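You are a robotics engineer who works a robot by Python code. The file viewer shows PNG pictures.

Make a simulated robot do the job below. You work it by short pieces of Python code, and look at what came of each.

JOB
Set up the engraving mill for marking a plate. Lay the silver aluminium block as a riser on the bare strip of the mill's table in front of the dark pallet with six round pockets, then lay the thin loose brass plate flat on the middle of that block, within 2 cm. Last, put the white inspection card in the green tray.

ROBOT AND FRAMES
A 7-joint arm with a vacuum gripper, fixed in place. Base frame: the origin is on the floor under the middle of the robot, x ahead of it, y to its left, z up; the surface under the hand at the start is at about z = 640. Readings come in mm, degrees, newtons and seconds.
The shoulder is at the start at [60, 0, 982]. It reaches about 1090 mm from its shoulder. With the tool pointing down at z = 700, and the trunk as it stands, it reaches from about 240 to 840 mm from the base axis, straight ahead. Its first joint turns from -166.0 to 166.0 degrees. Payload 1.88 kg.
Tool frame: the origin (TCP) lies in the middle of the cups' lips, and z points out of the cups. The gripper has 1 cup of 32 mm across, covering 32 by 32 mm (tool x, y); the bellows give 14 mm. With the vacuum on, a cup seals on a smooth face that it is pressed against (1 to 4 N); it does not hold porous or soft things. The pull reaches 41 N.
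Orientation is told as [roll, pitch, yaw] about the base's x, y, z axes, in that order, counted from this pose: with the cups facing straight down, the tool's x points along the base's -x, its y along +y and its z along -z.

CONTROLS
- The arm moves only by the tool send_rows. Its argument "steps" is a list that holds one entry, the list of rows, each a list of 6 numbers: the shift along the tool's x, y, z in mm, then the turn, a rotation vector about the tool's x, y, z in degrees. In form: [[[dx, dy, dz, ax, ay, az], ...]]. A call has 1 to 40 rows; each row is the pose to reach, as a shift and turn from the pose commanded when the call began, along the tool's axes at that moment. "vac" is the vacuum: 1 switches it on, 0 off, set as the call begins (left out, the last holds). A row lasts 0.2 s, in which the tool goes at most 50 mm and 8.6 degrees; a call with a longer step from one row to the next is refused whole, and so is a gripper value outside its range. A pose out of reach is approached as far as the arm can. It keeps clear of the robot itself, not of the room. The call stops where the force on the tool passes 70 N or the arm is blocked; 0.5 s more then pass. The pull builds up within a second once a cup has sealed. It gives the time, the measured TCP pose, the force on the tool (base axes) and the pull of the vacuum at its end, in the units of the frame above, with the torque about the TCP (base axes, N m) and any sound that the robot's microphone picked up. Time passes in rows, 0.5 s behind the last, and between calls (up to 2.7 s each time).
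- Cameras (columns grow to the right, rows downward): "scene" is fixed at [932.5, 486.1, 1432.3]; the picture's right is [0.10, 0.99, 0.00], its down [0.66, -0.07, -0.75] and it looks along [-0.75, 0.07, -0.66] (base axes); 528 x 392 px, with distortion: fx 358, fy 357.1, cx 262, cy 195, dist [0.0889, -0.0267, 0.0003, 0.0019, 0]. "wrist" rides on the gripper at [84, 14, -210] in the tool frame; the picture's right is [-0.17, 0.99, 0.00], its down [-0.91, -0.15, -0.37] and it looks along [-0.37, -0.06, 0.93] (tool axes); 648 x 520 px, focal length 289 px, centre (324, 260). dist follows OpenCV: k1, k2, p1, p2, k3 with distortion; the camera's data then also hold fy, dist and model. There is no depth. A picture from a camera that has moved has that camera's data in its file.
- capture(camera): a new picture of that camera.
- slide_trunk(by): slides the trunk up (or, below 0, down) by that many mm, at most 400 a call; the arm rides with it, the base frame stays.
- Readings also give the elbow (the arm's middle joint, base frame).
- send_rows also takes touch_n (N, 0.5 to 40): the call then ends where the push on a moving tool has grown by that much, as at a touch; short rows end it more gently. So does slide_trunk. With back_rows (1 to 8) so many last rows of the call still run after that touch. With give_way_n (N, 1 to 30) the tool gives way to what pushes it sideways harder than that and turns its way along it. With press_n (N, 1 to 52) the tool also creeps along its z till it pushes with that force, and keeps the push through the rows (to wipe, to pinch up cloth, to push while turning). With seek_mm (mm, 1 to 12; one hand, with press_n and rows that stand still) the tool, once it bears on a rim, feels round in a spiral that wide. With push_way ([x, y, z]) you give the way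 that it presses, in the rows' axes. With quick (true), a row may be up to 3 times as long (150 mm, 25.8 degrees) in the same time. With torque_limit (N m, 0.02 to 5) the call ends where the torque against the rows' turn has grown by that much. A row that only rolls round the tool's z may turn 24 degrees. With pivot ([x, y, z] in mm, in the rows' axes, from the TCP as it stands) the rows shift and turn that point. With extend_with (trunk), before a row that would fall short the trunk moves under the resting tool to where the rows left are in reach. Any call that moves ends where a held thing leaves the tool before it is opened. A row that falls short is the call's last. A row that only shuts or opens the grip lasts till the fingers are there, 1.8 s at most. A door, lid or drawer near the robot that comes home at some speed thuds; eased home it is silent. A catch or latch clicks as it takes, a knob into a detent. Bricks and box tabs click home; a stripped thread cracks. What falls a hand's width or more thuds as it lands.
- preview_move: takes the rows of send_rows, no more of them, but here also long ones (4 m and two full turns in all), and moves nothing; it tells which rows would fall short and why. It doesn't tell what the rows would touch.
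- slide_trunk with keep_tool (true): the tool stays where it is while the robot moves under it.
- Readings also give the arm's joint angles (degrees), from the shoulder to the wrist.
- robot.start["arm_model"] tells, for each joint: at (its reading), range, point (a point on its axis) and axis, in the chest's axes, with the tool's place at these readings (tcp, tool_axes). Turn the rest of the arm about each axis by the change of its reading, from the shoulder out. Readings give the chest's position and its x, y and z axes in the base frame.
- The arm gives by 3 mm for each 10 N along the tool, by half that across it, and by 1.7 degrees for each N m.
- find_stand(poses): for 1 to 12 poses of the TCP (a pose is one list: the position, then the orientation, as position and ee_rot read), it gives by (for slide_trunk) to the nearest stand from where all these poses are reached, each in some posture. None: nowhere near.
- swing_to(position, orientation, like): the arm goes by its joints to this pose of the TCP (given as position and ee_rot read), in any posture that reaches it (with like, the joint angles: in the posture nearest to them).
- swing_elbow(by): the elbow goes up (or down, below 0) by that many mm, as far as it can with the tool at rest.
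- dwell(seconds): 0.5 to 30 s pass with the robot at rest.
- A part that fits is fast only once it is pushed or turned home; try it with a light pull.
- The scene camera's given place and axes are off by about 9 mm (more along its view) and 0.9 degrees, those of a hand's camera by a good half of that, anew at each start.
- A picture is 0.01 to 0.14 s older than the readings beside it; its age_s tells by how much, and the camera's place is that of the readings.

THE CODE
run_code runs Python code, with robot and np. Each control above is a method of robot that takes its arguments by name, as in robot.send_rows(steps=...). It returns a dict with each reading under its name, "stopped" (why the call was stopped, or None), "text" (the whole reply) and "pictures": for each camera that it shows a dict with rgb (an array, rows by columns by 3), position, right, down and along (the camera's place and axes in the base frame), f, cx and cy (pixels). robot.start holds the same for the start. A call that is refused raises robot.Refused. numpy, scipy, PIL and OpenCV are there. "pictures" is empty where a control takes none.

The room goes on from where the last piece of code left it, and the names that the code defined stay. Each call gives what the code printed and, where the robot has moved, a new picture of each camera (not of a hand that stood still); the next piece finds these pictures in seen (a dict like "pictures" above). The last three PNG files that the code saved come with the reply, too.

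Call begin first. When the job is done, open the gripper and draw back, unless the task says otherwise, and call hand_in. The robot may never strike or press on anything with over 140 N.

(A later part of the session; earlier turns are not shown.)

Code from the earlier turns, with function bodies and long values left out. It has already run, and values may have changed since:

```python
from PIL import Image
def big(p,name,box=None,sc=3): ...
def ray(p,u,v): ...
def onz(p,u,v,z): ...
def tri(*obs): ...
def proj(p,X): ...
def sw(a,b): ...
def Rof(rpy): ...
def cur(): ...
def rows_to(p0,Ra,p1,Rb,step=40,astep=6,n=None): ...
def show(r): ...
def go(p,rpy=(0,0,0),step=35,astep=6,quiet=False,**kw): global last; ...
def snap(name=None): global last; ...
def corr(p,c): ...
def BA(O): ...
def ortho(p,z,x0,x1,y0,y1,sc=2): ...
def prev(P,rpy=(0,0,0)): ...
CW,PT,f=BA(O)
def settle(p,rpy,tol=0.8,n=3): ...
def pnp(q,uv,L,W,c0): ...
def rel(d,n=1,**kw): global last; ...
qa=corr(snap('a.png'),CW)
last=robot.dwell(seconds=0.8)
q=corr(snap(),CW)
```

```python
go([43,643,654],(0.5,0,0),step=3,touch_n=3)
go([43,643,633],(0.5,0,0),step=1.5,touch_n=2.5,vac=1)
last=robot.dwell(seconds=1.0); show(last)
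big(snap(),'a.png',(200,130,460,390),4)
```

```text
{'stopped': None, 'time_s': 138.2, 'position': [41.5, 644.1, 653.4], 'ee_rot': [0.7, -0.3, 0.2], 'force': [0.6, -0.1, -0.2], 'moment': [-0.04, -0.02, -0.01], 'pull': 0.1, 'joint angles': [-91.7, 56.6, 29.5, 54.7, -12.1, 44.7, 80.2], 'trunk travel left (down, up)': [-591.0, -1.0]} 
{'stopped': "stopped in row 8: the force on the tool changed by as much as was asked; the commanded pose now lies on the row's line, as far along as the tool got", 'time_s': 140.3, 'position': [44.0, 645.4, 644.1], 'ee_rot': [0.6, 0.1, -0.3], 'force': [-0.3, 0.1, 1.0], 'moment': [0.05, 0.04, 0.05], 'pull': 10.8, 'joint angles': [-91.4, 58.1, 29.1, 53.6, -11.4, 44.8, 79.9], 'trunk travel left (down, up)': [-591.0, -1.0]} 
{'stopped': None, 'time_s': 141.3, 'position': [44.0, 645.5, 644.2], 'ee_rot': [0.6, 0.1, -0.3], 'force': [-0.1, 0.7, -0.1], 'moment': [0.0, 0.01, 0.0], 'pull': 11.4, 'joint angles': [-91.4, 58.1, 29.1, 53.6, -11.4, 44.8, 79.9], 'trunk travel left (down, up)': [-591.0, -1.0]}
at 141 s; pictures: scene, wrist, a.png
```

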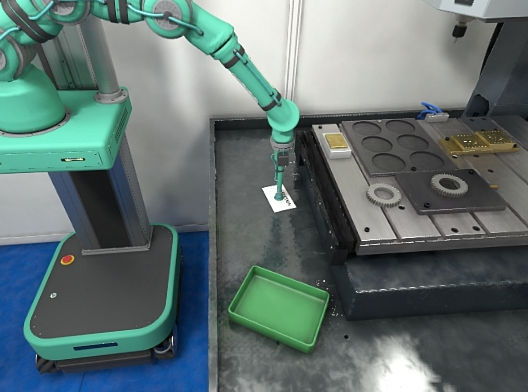

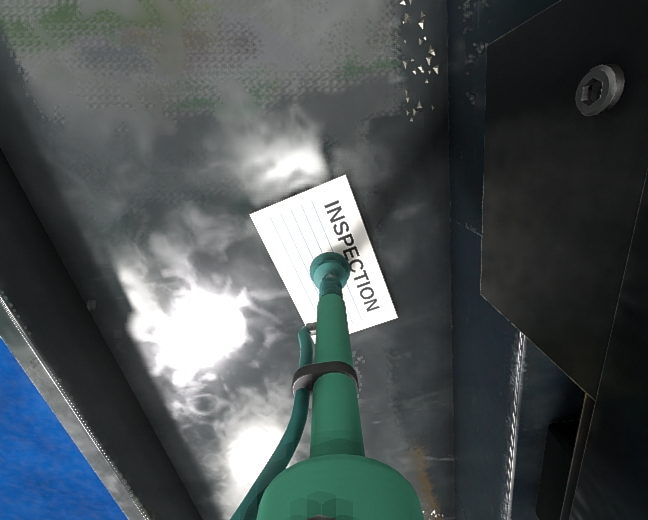

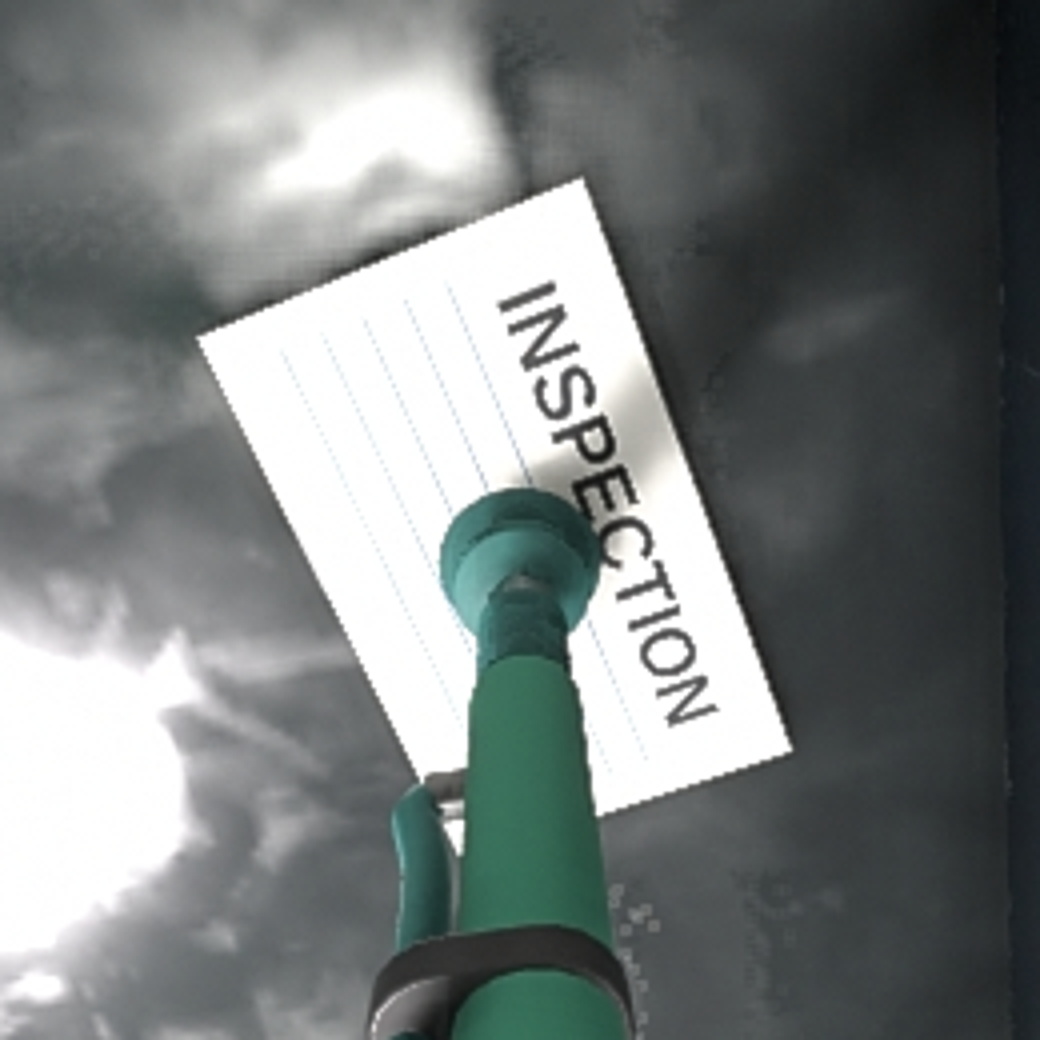

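```python
go([44,640,665],(0.5,0,0),step=4)
assert last['pull']>5
go([70,585,735],(0,0,0),step=10)
assert last['pull']>5
print(prev([460,586,735],(0,0,47.5)),prev([460,586,643],(0,0,47.5)))
go([460,586,735],(0,0,47.5),step=16)
last=robot.dwell(seconds=0.8); show(last)
q=corr(snap('a.png'),CW)
Image.fromarray(np.hstack([ortho(q,680,300,620,420,760,2),ortho(q,last['position'][2],300,620,420,760,2)])).save('b.png')
```

```text
{'stopped': None, 'time_s': 142.9, 'position': [43.7, 638.1, 664.9], 'ee_rot': [0.5, 0.2, 0.2], 'force': [-1.0, -0.3, -0.2], 'moment': [-0.01, 0.01, 0.04], 'pull': 10.4, 'joint angles': [-91.4, 54.2, 30.1, 56.6, -11.4, 44.7, 79.4], 'trunk travel left (down, up)': [-591.0, -1.0]} 
{'stopped': None, 'time_s': 145.3, 'position': [70.8, 585.2, 736.1], 'ee_rot': [-0.2, -0.2, 0.3], 'force': [0.0, -0.6, -0.8], 'moment': [0.0, -0.02, -0.02], 'pull': 11.3, 'joint angles': [-89.2, 38.3, 34.5, 70.2, -11.7, 43.2, 78.1], 'trunk travel left (down, up)': [-591.0, -1.0]} 
every row is in reach every row is in reach
{'stopped': None, 'time_s': 150.7, 'position': [459.8, 583.8, 735.7], 'ee_rot': [-0.1, -0.2, 47.1], 'force': [0.9, 0.1, -0.6], 'moment': [0.02, 0.05, 0.02], 'pull': 10.8, 'joint angles': [-55.5, 61.7, 17.2, 48.2, -16.8, 61.7, -8.2], 'trunk travel left (down, up)': [-591.0, -1.0]} 
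{'stopped': None, 'time_s': 151.5, 'position': [459.6, 583.9, 735.5], 'ee_rot': [-0.1, -0.2, 47.1], 'force': [-0.1, -0.4, -0.2], 'moment': [-0.02, -0.04, -0.01], 'pull': 10.8, 'joint angles': [-55.6, 61.6, 17.2, 48.2, -16.8, 61.6, -8.1], 'trunk travel left (down, up)': [-591.0, -1.0]}
at 151 s; pictures: scene, wrist, a.png, b.png
```

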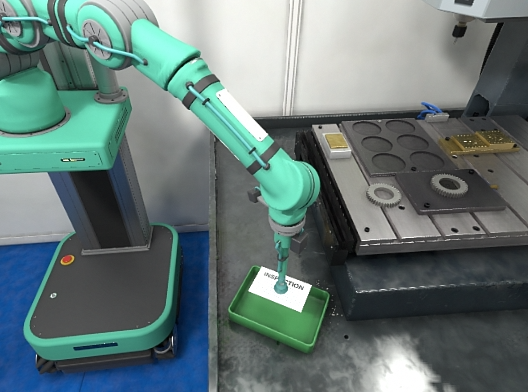

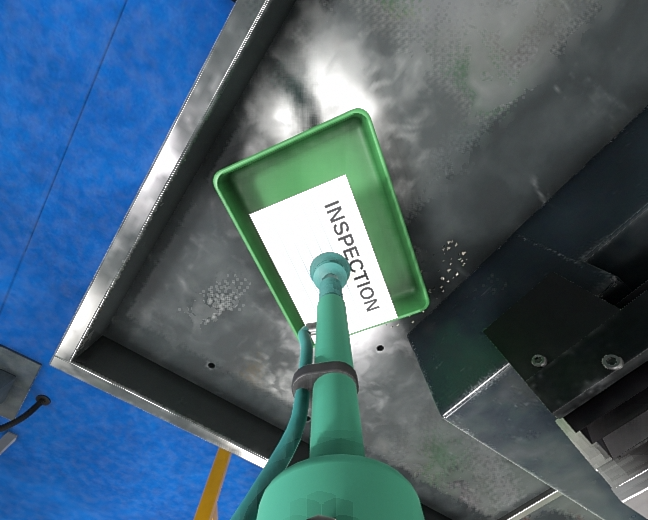

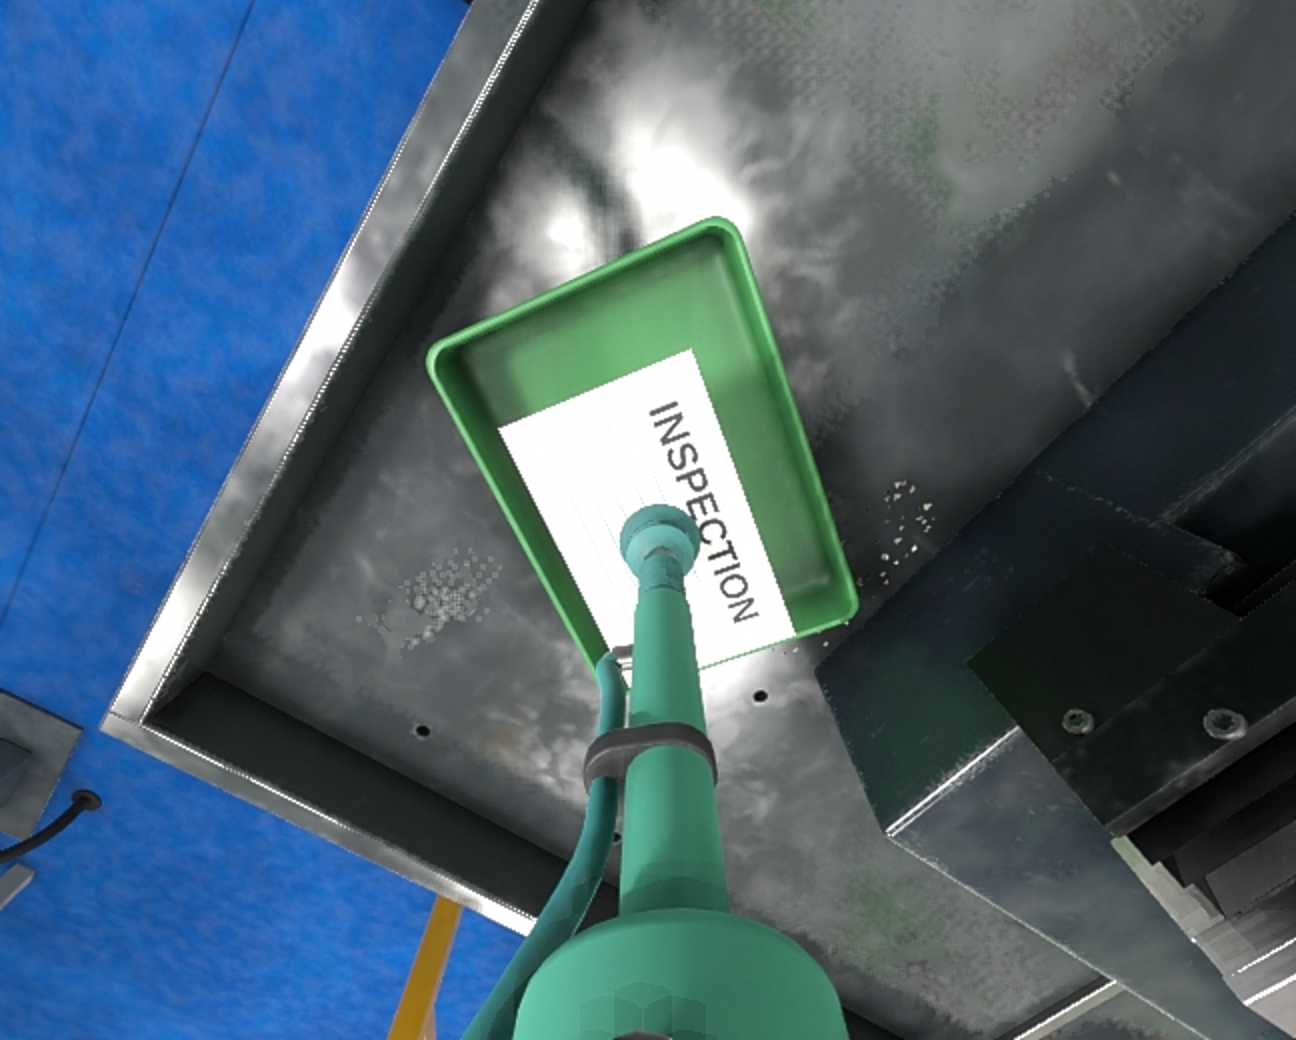

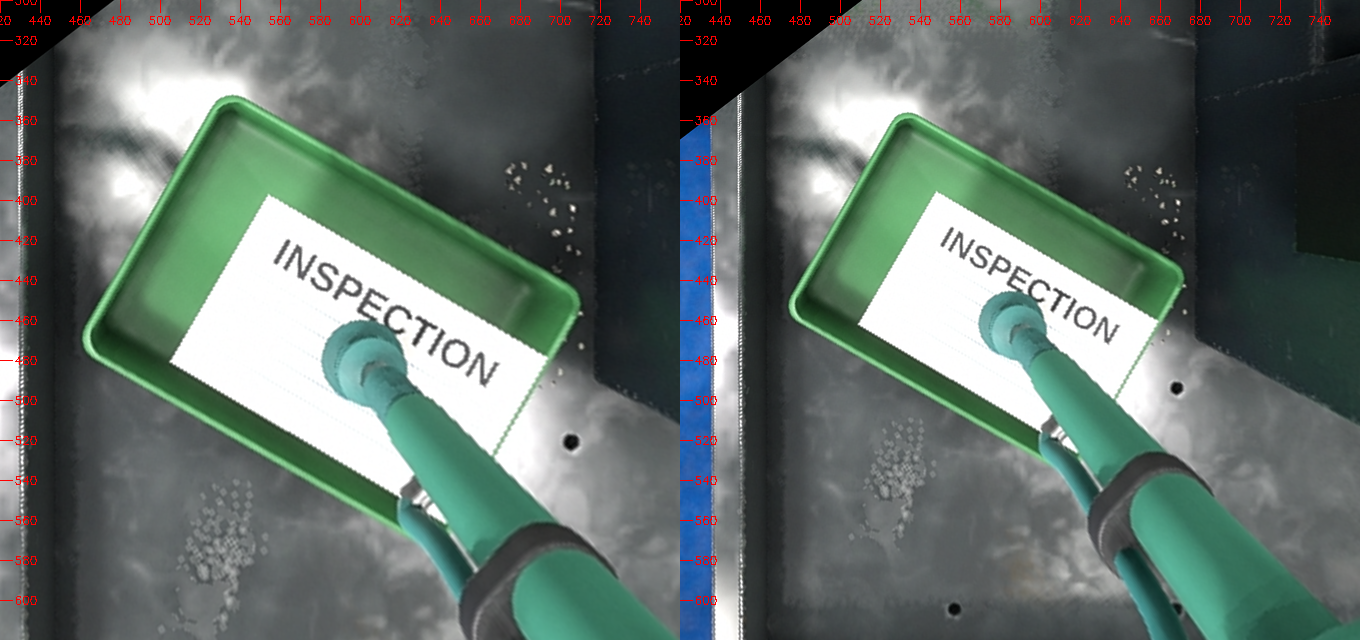

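```python
go([460,586,660],(0,0,47.5),step=5,touch_n=3)
if last['stopped'] is None:
    go([460,586,637],(0,0,47.5),step=1.2,touch_n=2.5)
last=robot.dwell(seconds=1.0); show(last); print(last['mean force'])
snap('a.png');
```

```text
{'stopped': None, 'time_s': 155.0, 'position': [459.4, 587.0, 658.9], 'ee_rot': [0.3, 0.2, 47.7], 'force': [-0.2, -0.5, -0.3], 'moment': [0.02, -0.03, -0.01], 'pull': 10.8, 'joint angles': [-55.6, 71.8, 16.0, 41.5, -15.6, 59.4, -8.2], 'trunk travel left (down, up)': [-591.0, -1.0]} 
{'stopped': "stopped in row 14: the force on the tool changed by as much as was asked; the commanded pose now lies on the row's line, as far along as the tool got", 'time_s': 158.2, 'position': [460.5, 585.0, 646.7], 'ee_rot': [0.3, 0.2, 47.6], 'force': [0.1, -0.1, 0.0], 'moment': [-0.02, -0.01, -0.02], 'pull': 11.0, 'joint angles': [-55.6, 73.5, 15.7, 40.4, -15.5, 59.0, -8.1], 'trunk travel left (down, up)': [-591.0, -1.0]} 
{'stopped': None, 'time_s': 159.2, 'position': [458.3, 585.9, 648.9], 'ee_rot': [-0.1, -0.2, 47.7], 'force': [0.4, 0.5, -0.2], 'moment': [0.0, 0.0, 0.02], 'pull': 11.4, 'joint angles': [-55.7, 73.0, 16.0, 40.8, -15.9, 58.5, -7.4], 'trunk travel left (down, up)': [-591.0, -1.0]} 
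[-0.06, -0.19, 0.14]
at 159 s; pictures: scene, wrist, a.png
```

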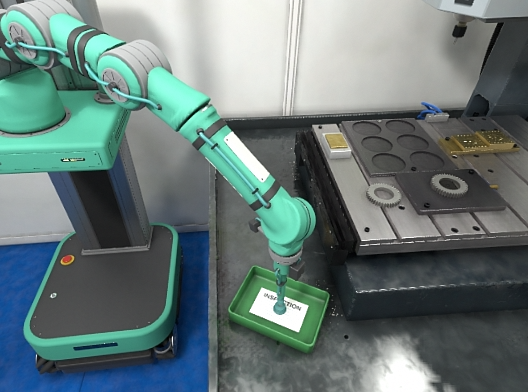

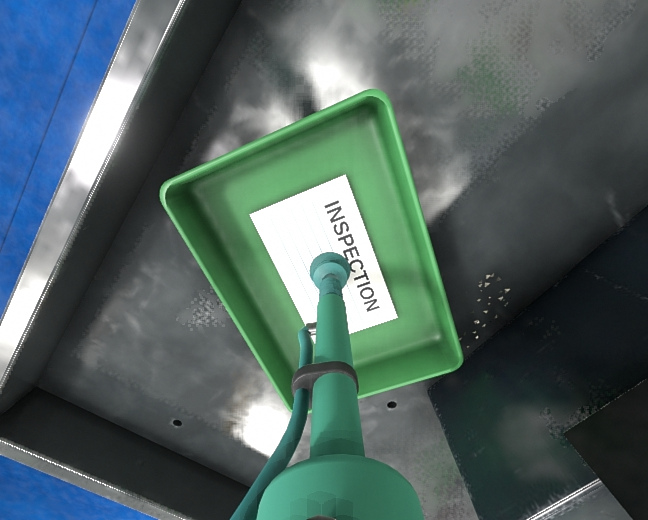

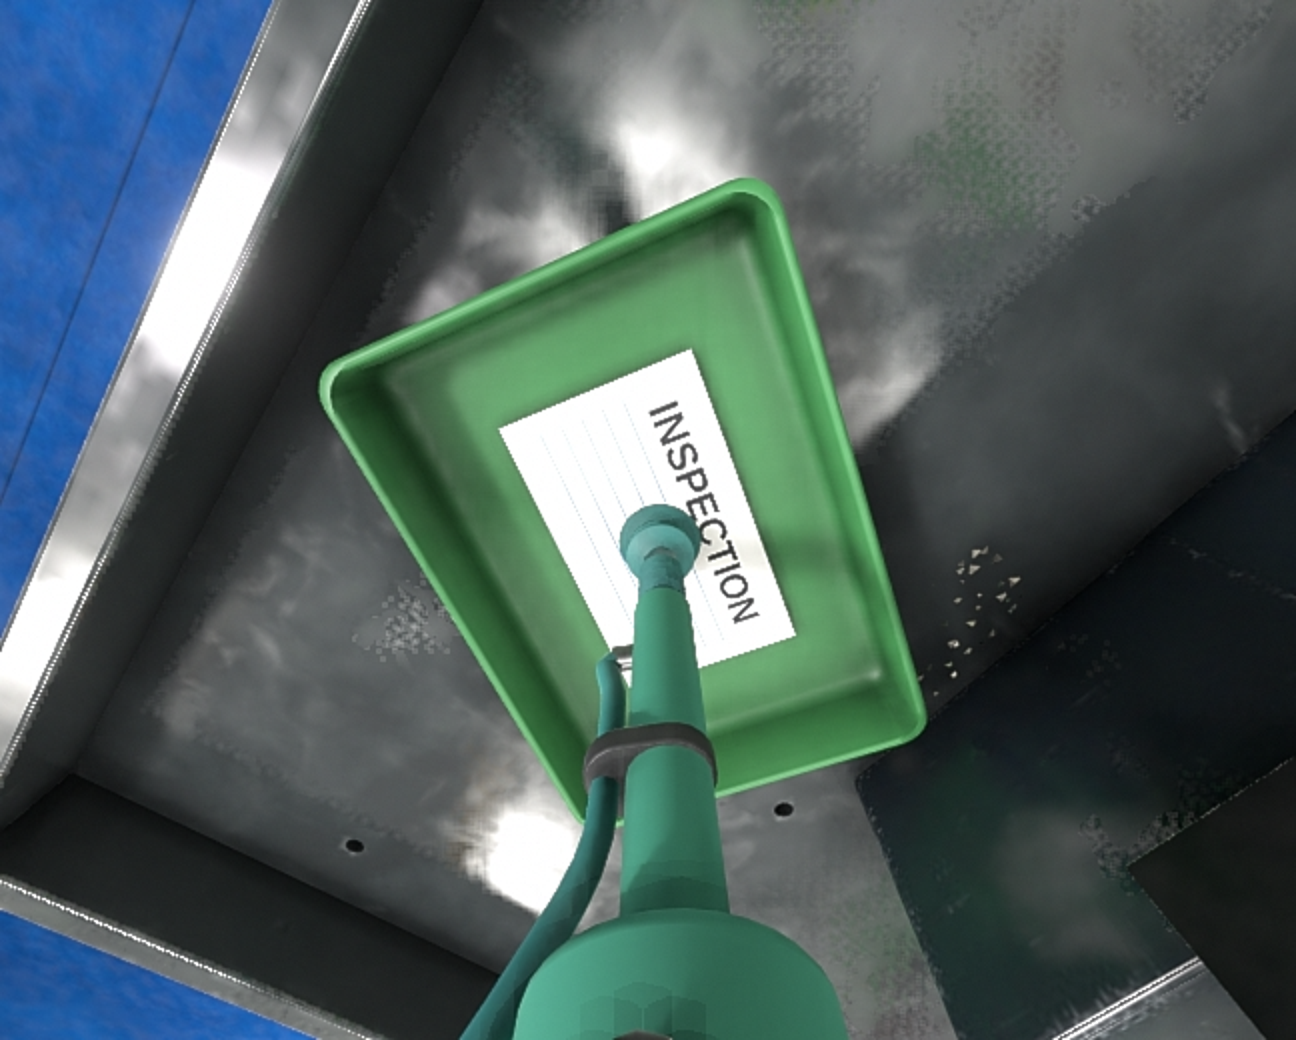

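```python
for i in range(5):
    rel([0,0,-1.0],2); last=robot.dwell(seconds=0.8); print(last['position'],last['mean force'],last['pull'])
    if last['mean force'][2]>0.6: break
last=robot.send_rows(steps=[[[0,0,0,0,0,0]]*5],vac=0); show(last)
if last['pull']<1:
    p=np.array(last['position'])
    go([p[0],p[1],675],(0,0,47.5),step=4)
    go([460,560,800],(0,0,40),step=20)
    snap('a.png')
    go([230,560,1030],(0,0,0),step=30)
    last=robot.dwell(seconds=2); show(last)
    snap('b.png')
    big(robot.capture(camera='scene')['pictures']['scene'],'c.png',sc=3)
```

```text
[459.4, 585.7, 645.9] [0.03, -0.14, 0.18] 10.7
[459.5, 585.4, 645.7] [-0.04, 0.06, -0.03] 10.9
[459.2, 585.7, 645.6] [0.72, 0.46, 2.34] 11.0
{'stopped': None, 'time_s': 164.6, 'position': [457.9, 586.2, 644.6], 'ee_rot': [-0.1, -0.1, 47.6], 'force': [-0.5, 0.1, 0.1], 'moment': [-0.02, -0.04, -0.02], 'pull': 0.0, 'joint angles': [-55.8, 73.2, 16.1, 40.7, -15.8, 58.3, -7.3], 'trunk travel left (down, up)': [-591.0, -1.0]} 
{'stopped': None, 'time_s': 166.6, 'position': [459.0, 585.4, 675.7], 'ee_rot': [-0.1, -0.1, 47.6], 'force': [0.0, -0.5, -0.2], 'moment': [0.01, -0.01, 0.02], 'pull': 0.1, 'joint angles': [-55.7, 68.9, 16.8, 43.7, -16.1, 59.1, -7.6], 'trunk travel left (down, up)': [-591.0, -1.0]} 
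{'stopped': None, 'time_s': 168.4, 'position': [461.6, 558.3, 799.6], 'ee_rot': [0.0, 0.3, 39.4], 'force': [0.8, 0.4, 0.4], 'moment': [-0.04, -0.02, 0.05], 'pull': 0.0, 'joint angles': [-54.1, 51.4, 19.2, 55.6, -16.8, 63.2, -2.7], 'trunk travel left (down, up)': [-591.0, -1.0]} 
{'stopped': None, 'time_s': 171.0, 'position': [228.6, 560.0, 1030.9], 'ee_rot': [0.2, -0.4, 0.6], 'force': [0.0, 0.2, 1.1], 'moment': [0.0, 0.0, 0.0], 'pull': 0.2, 'joint angles': [-73.3, 18.2, 20.7, 76.3, -21.6, 75.9, 51.6], 'trunk travel left (down, up)': [-591.0, -1.0]} 
{'stopped': None, 'time_s': 173.0, 'position': [228.4, 560.0, 1031.0], 'ee_rot': [0.3, -0.2, 0.6], 'force': [0.0, 0.2, 0.2], 'moment': [0.02, 0.0, 0.04], 'pull': 0.0, 'joint angles': [-73.2, 18.2, 20.7, 76.2, -21.5, 76.0, 51.3], 'trunk travel left (down, up)': [-591.0, -1.0]}
at 173 s; pictures: scene, wrist, a.png, b.png, c.png
```

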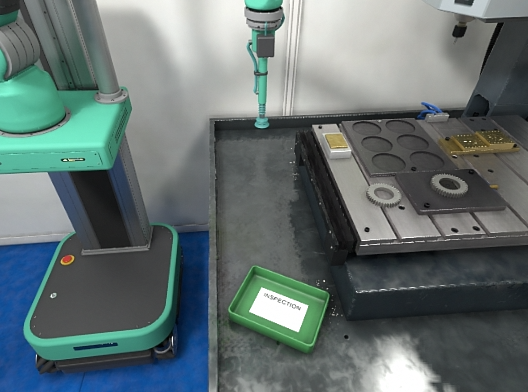

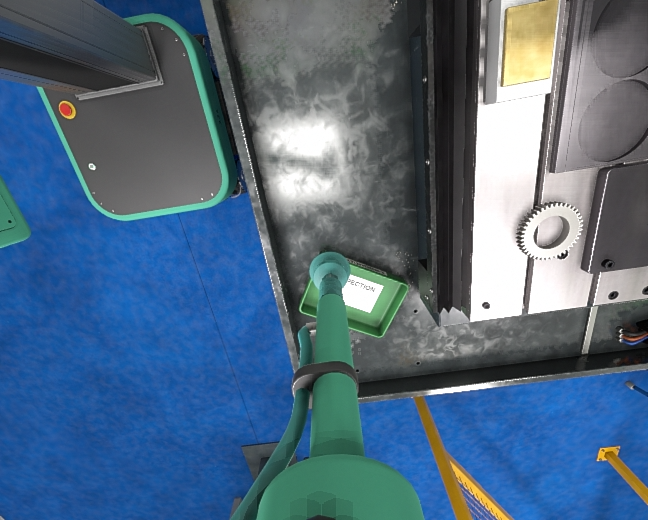

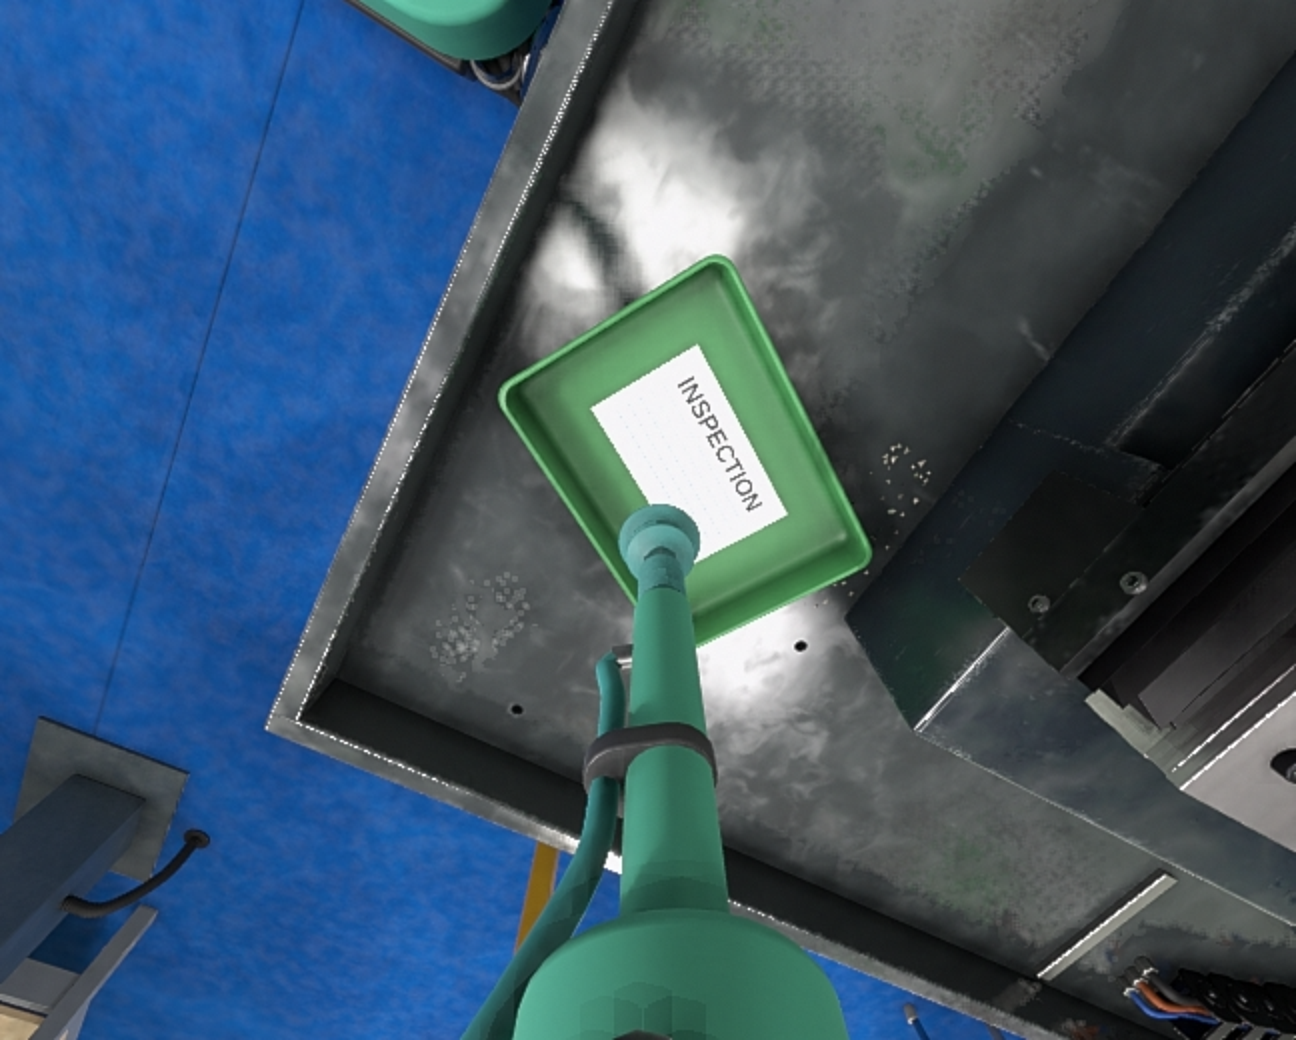

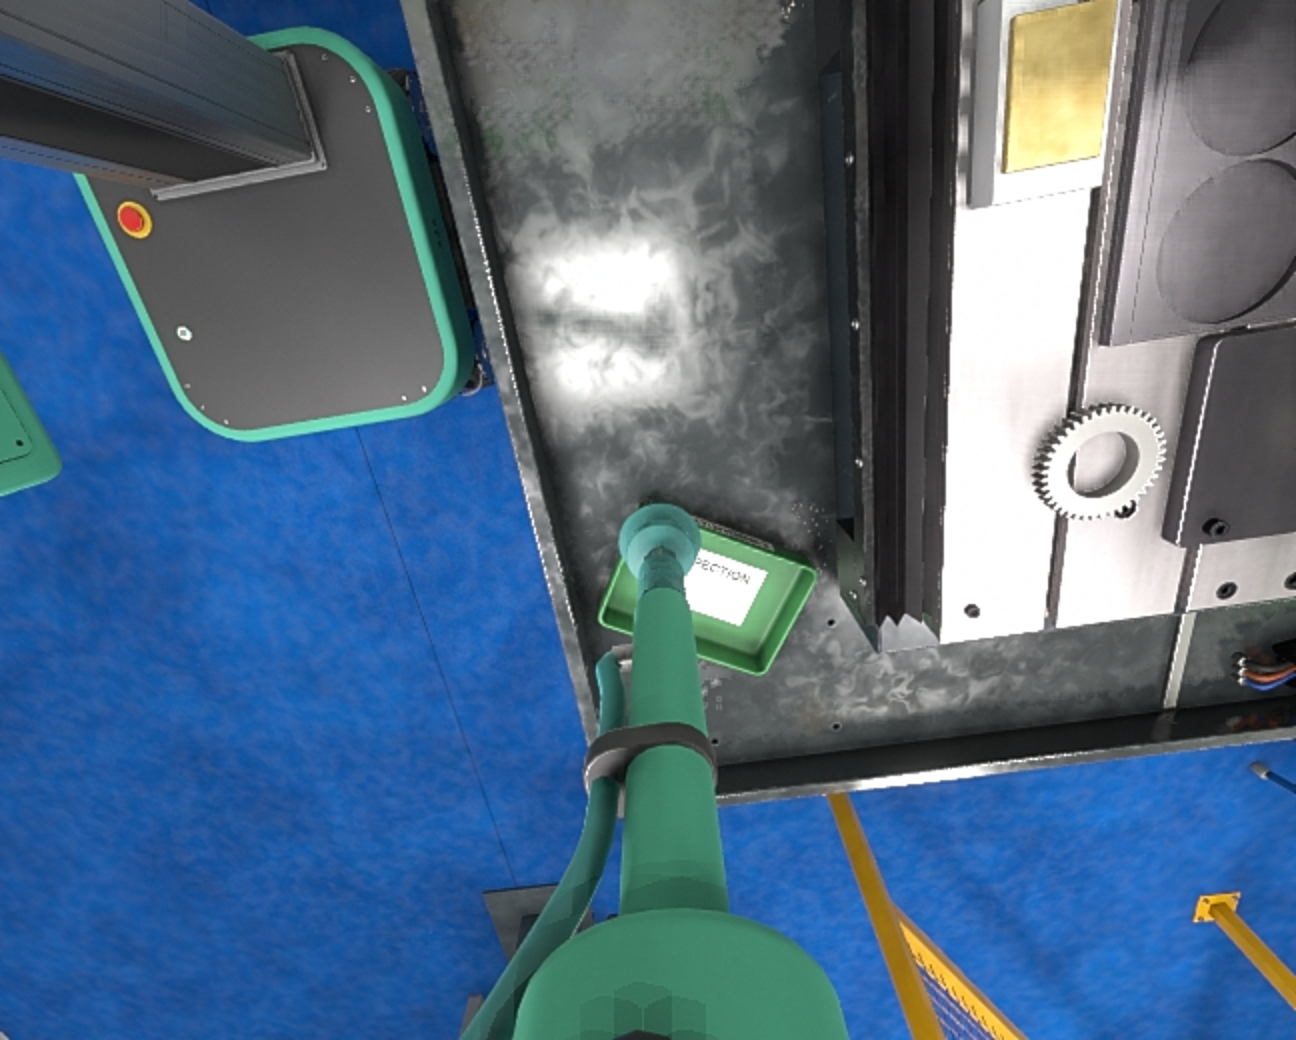

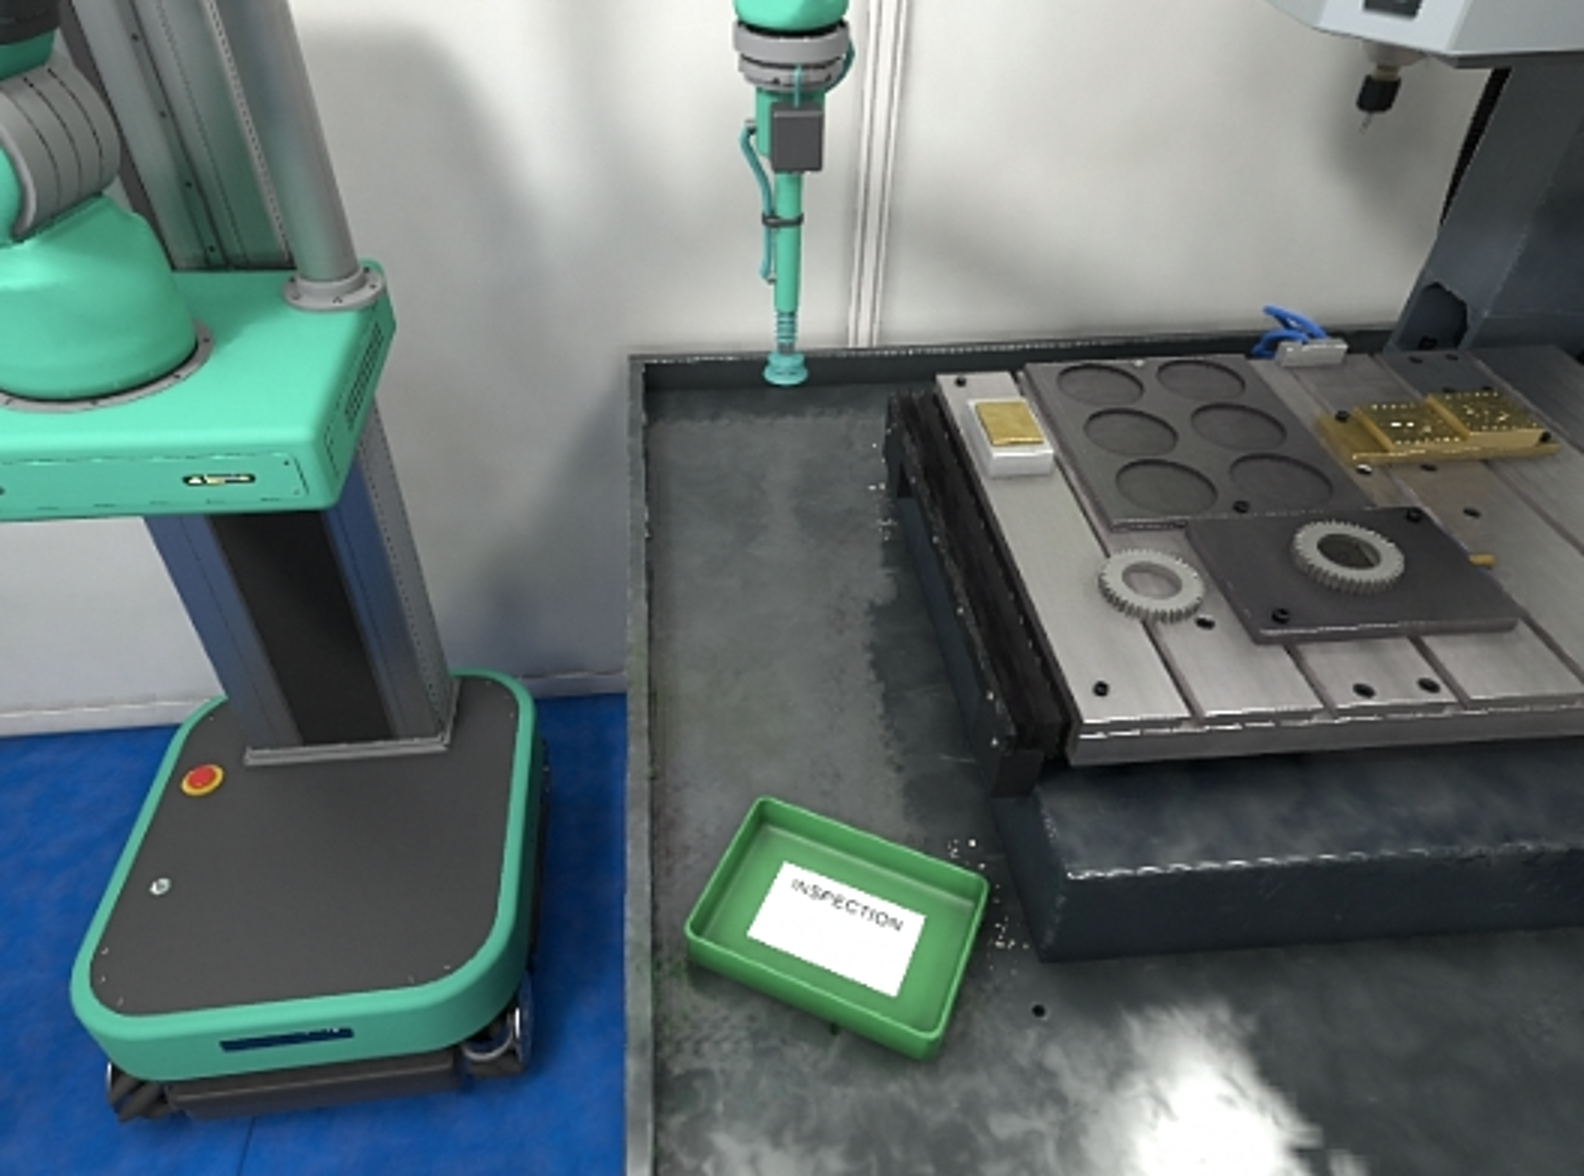

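Request:
hand_in()

```text
Handed in.
```

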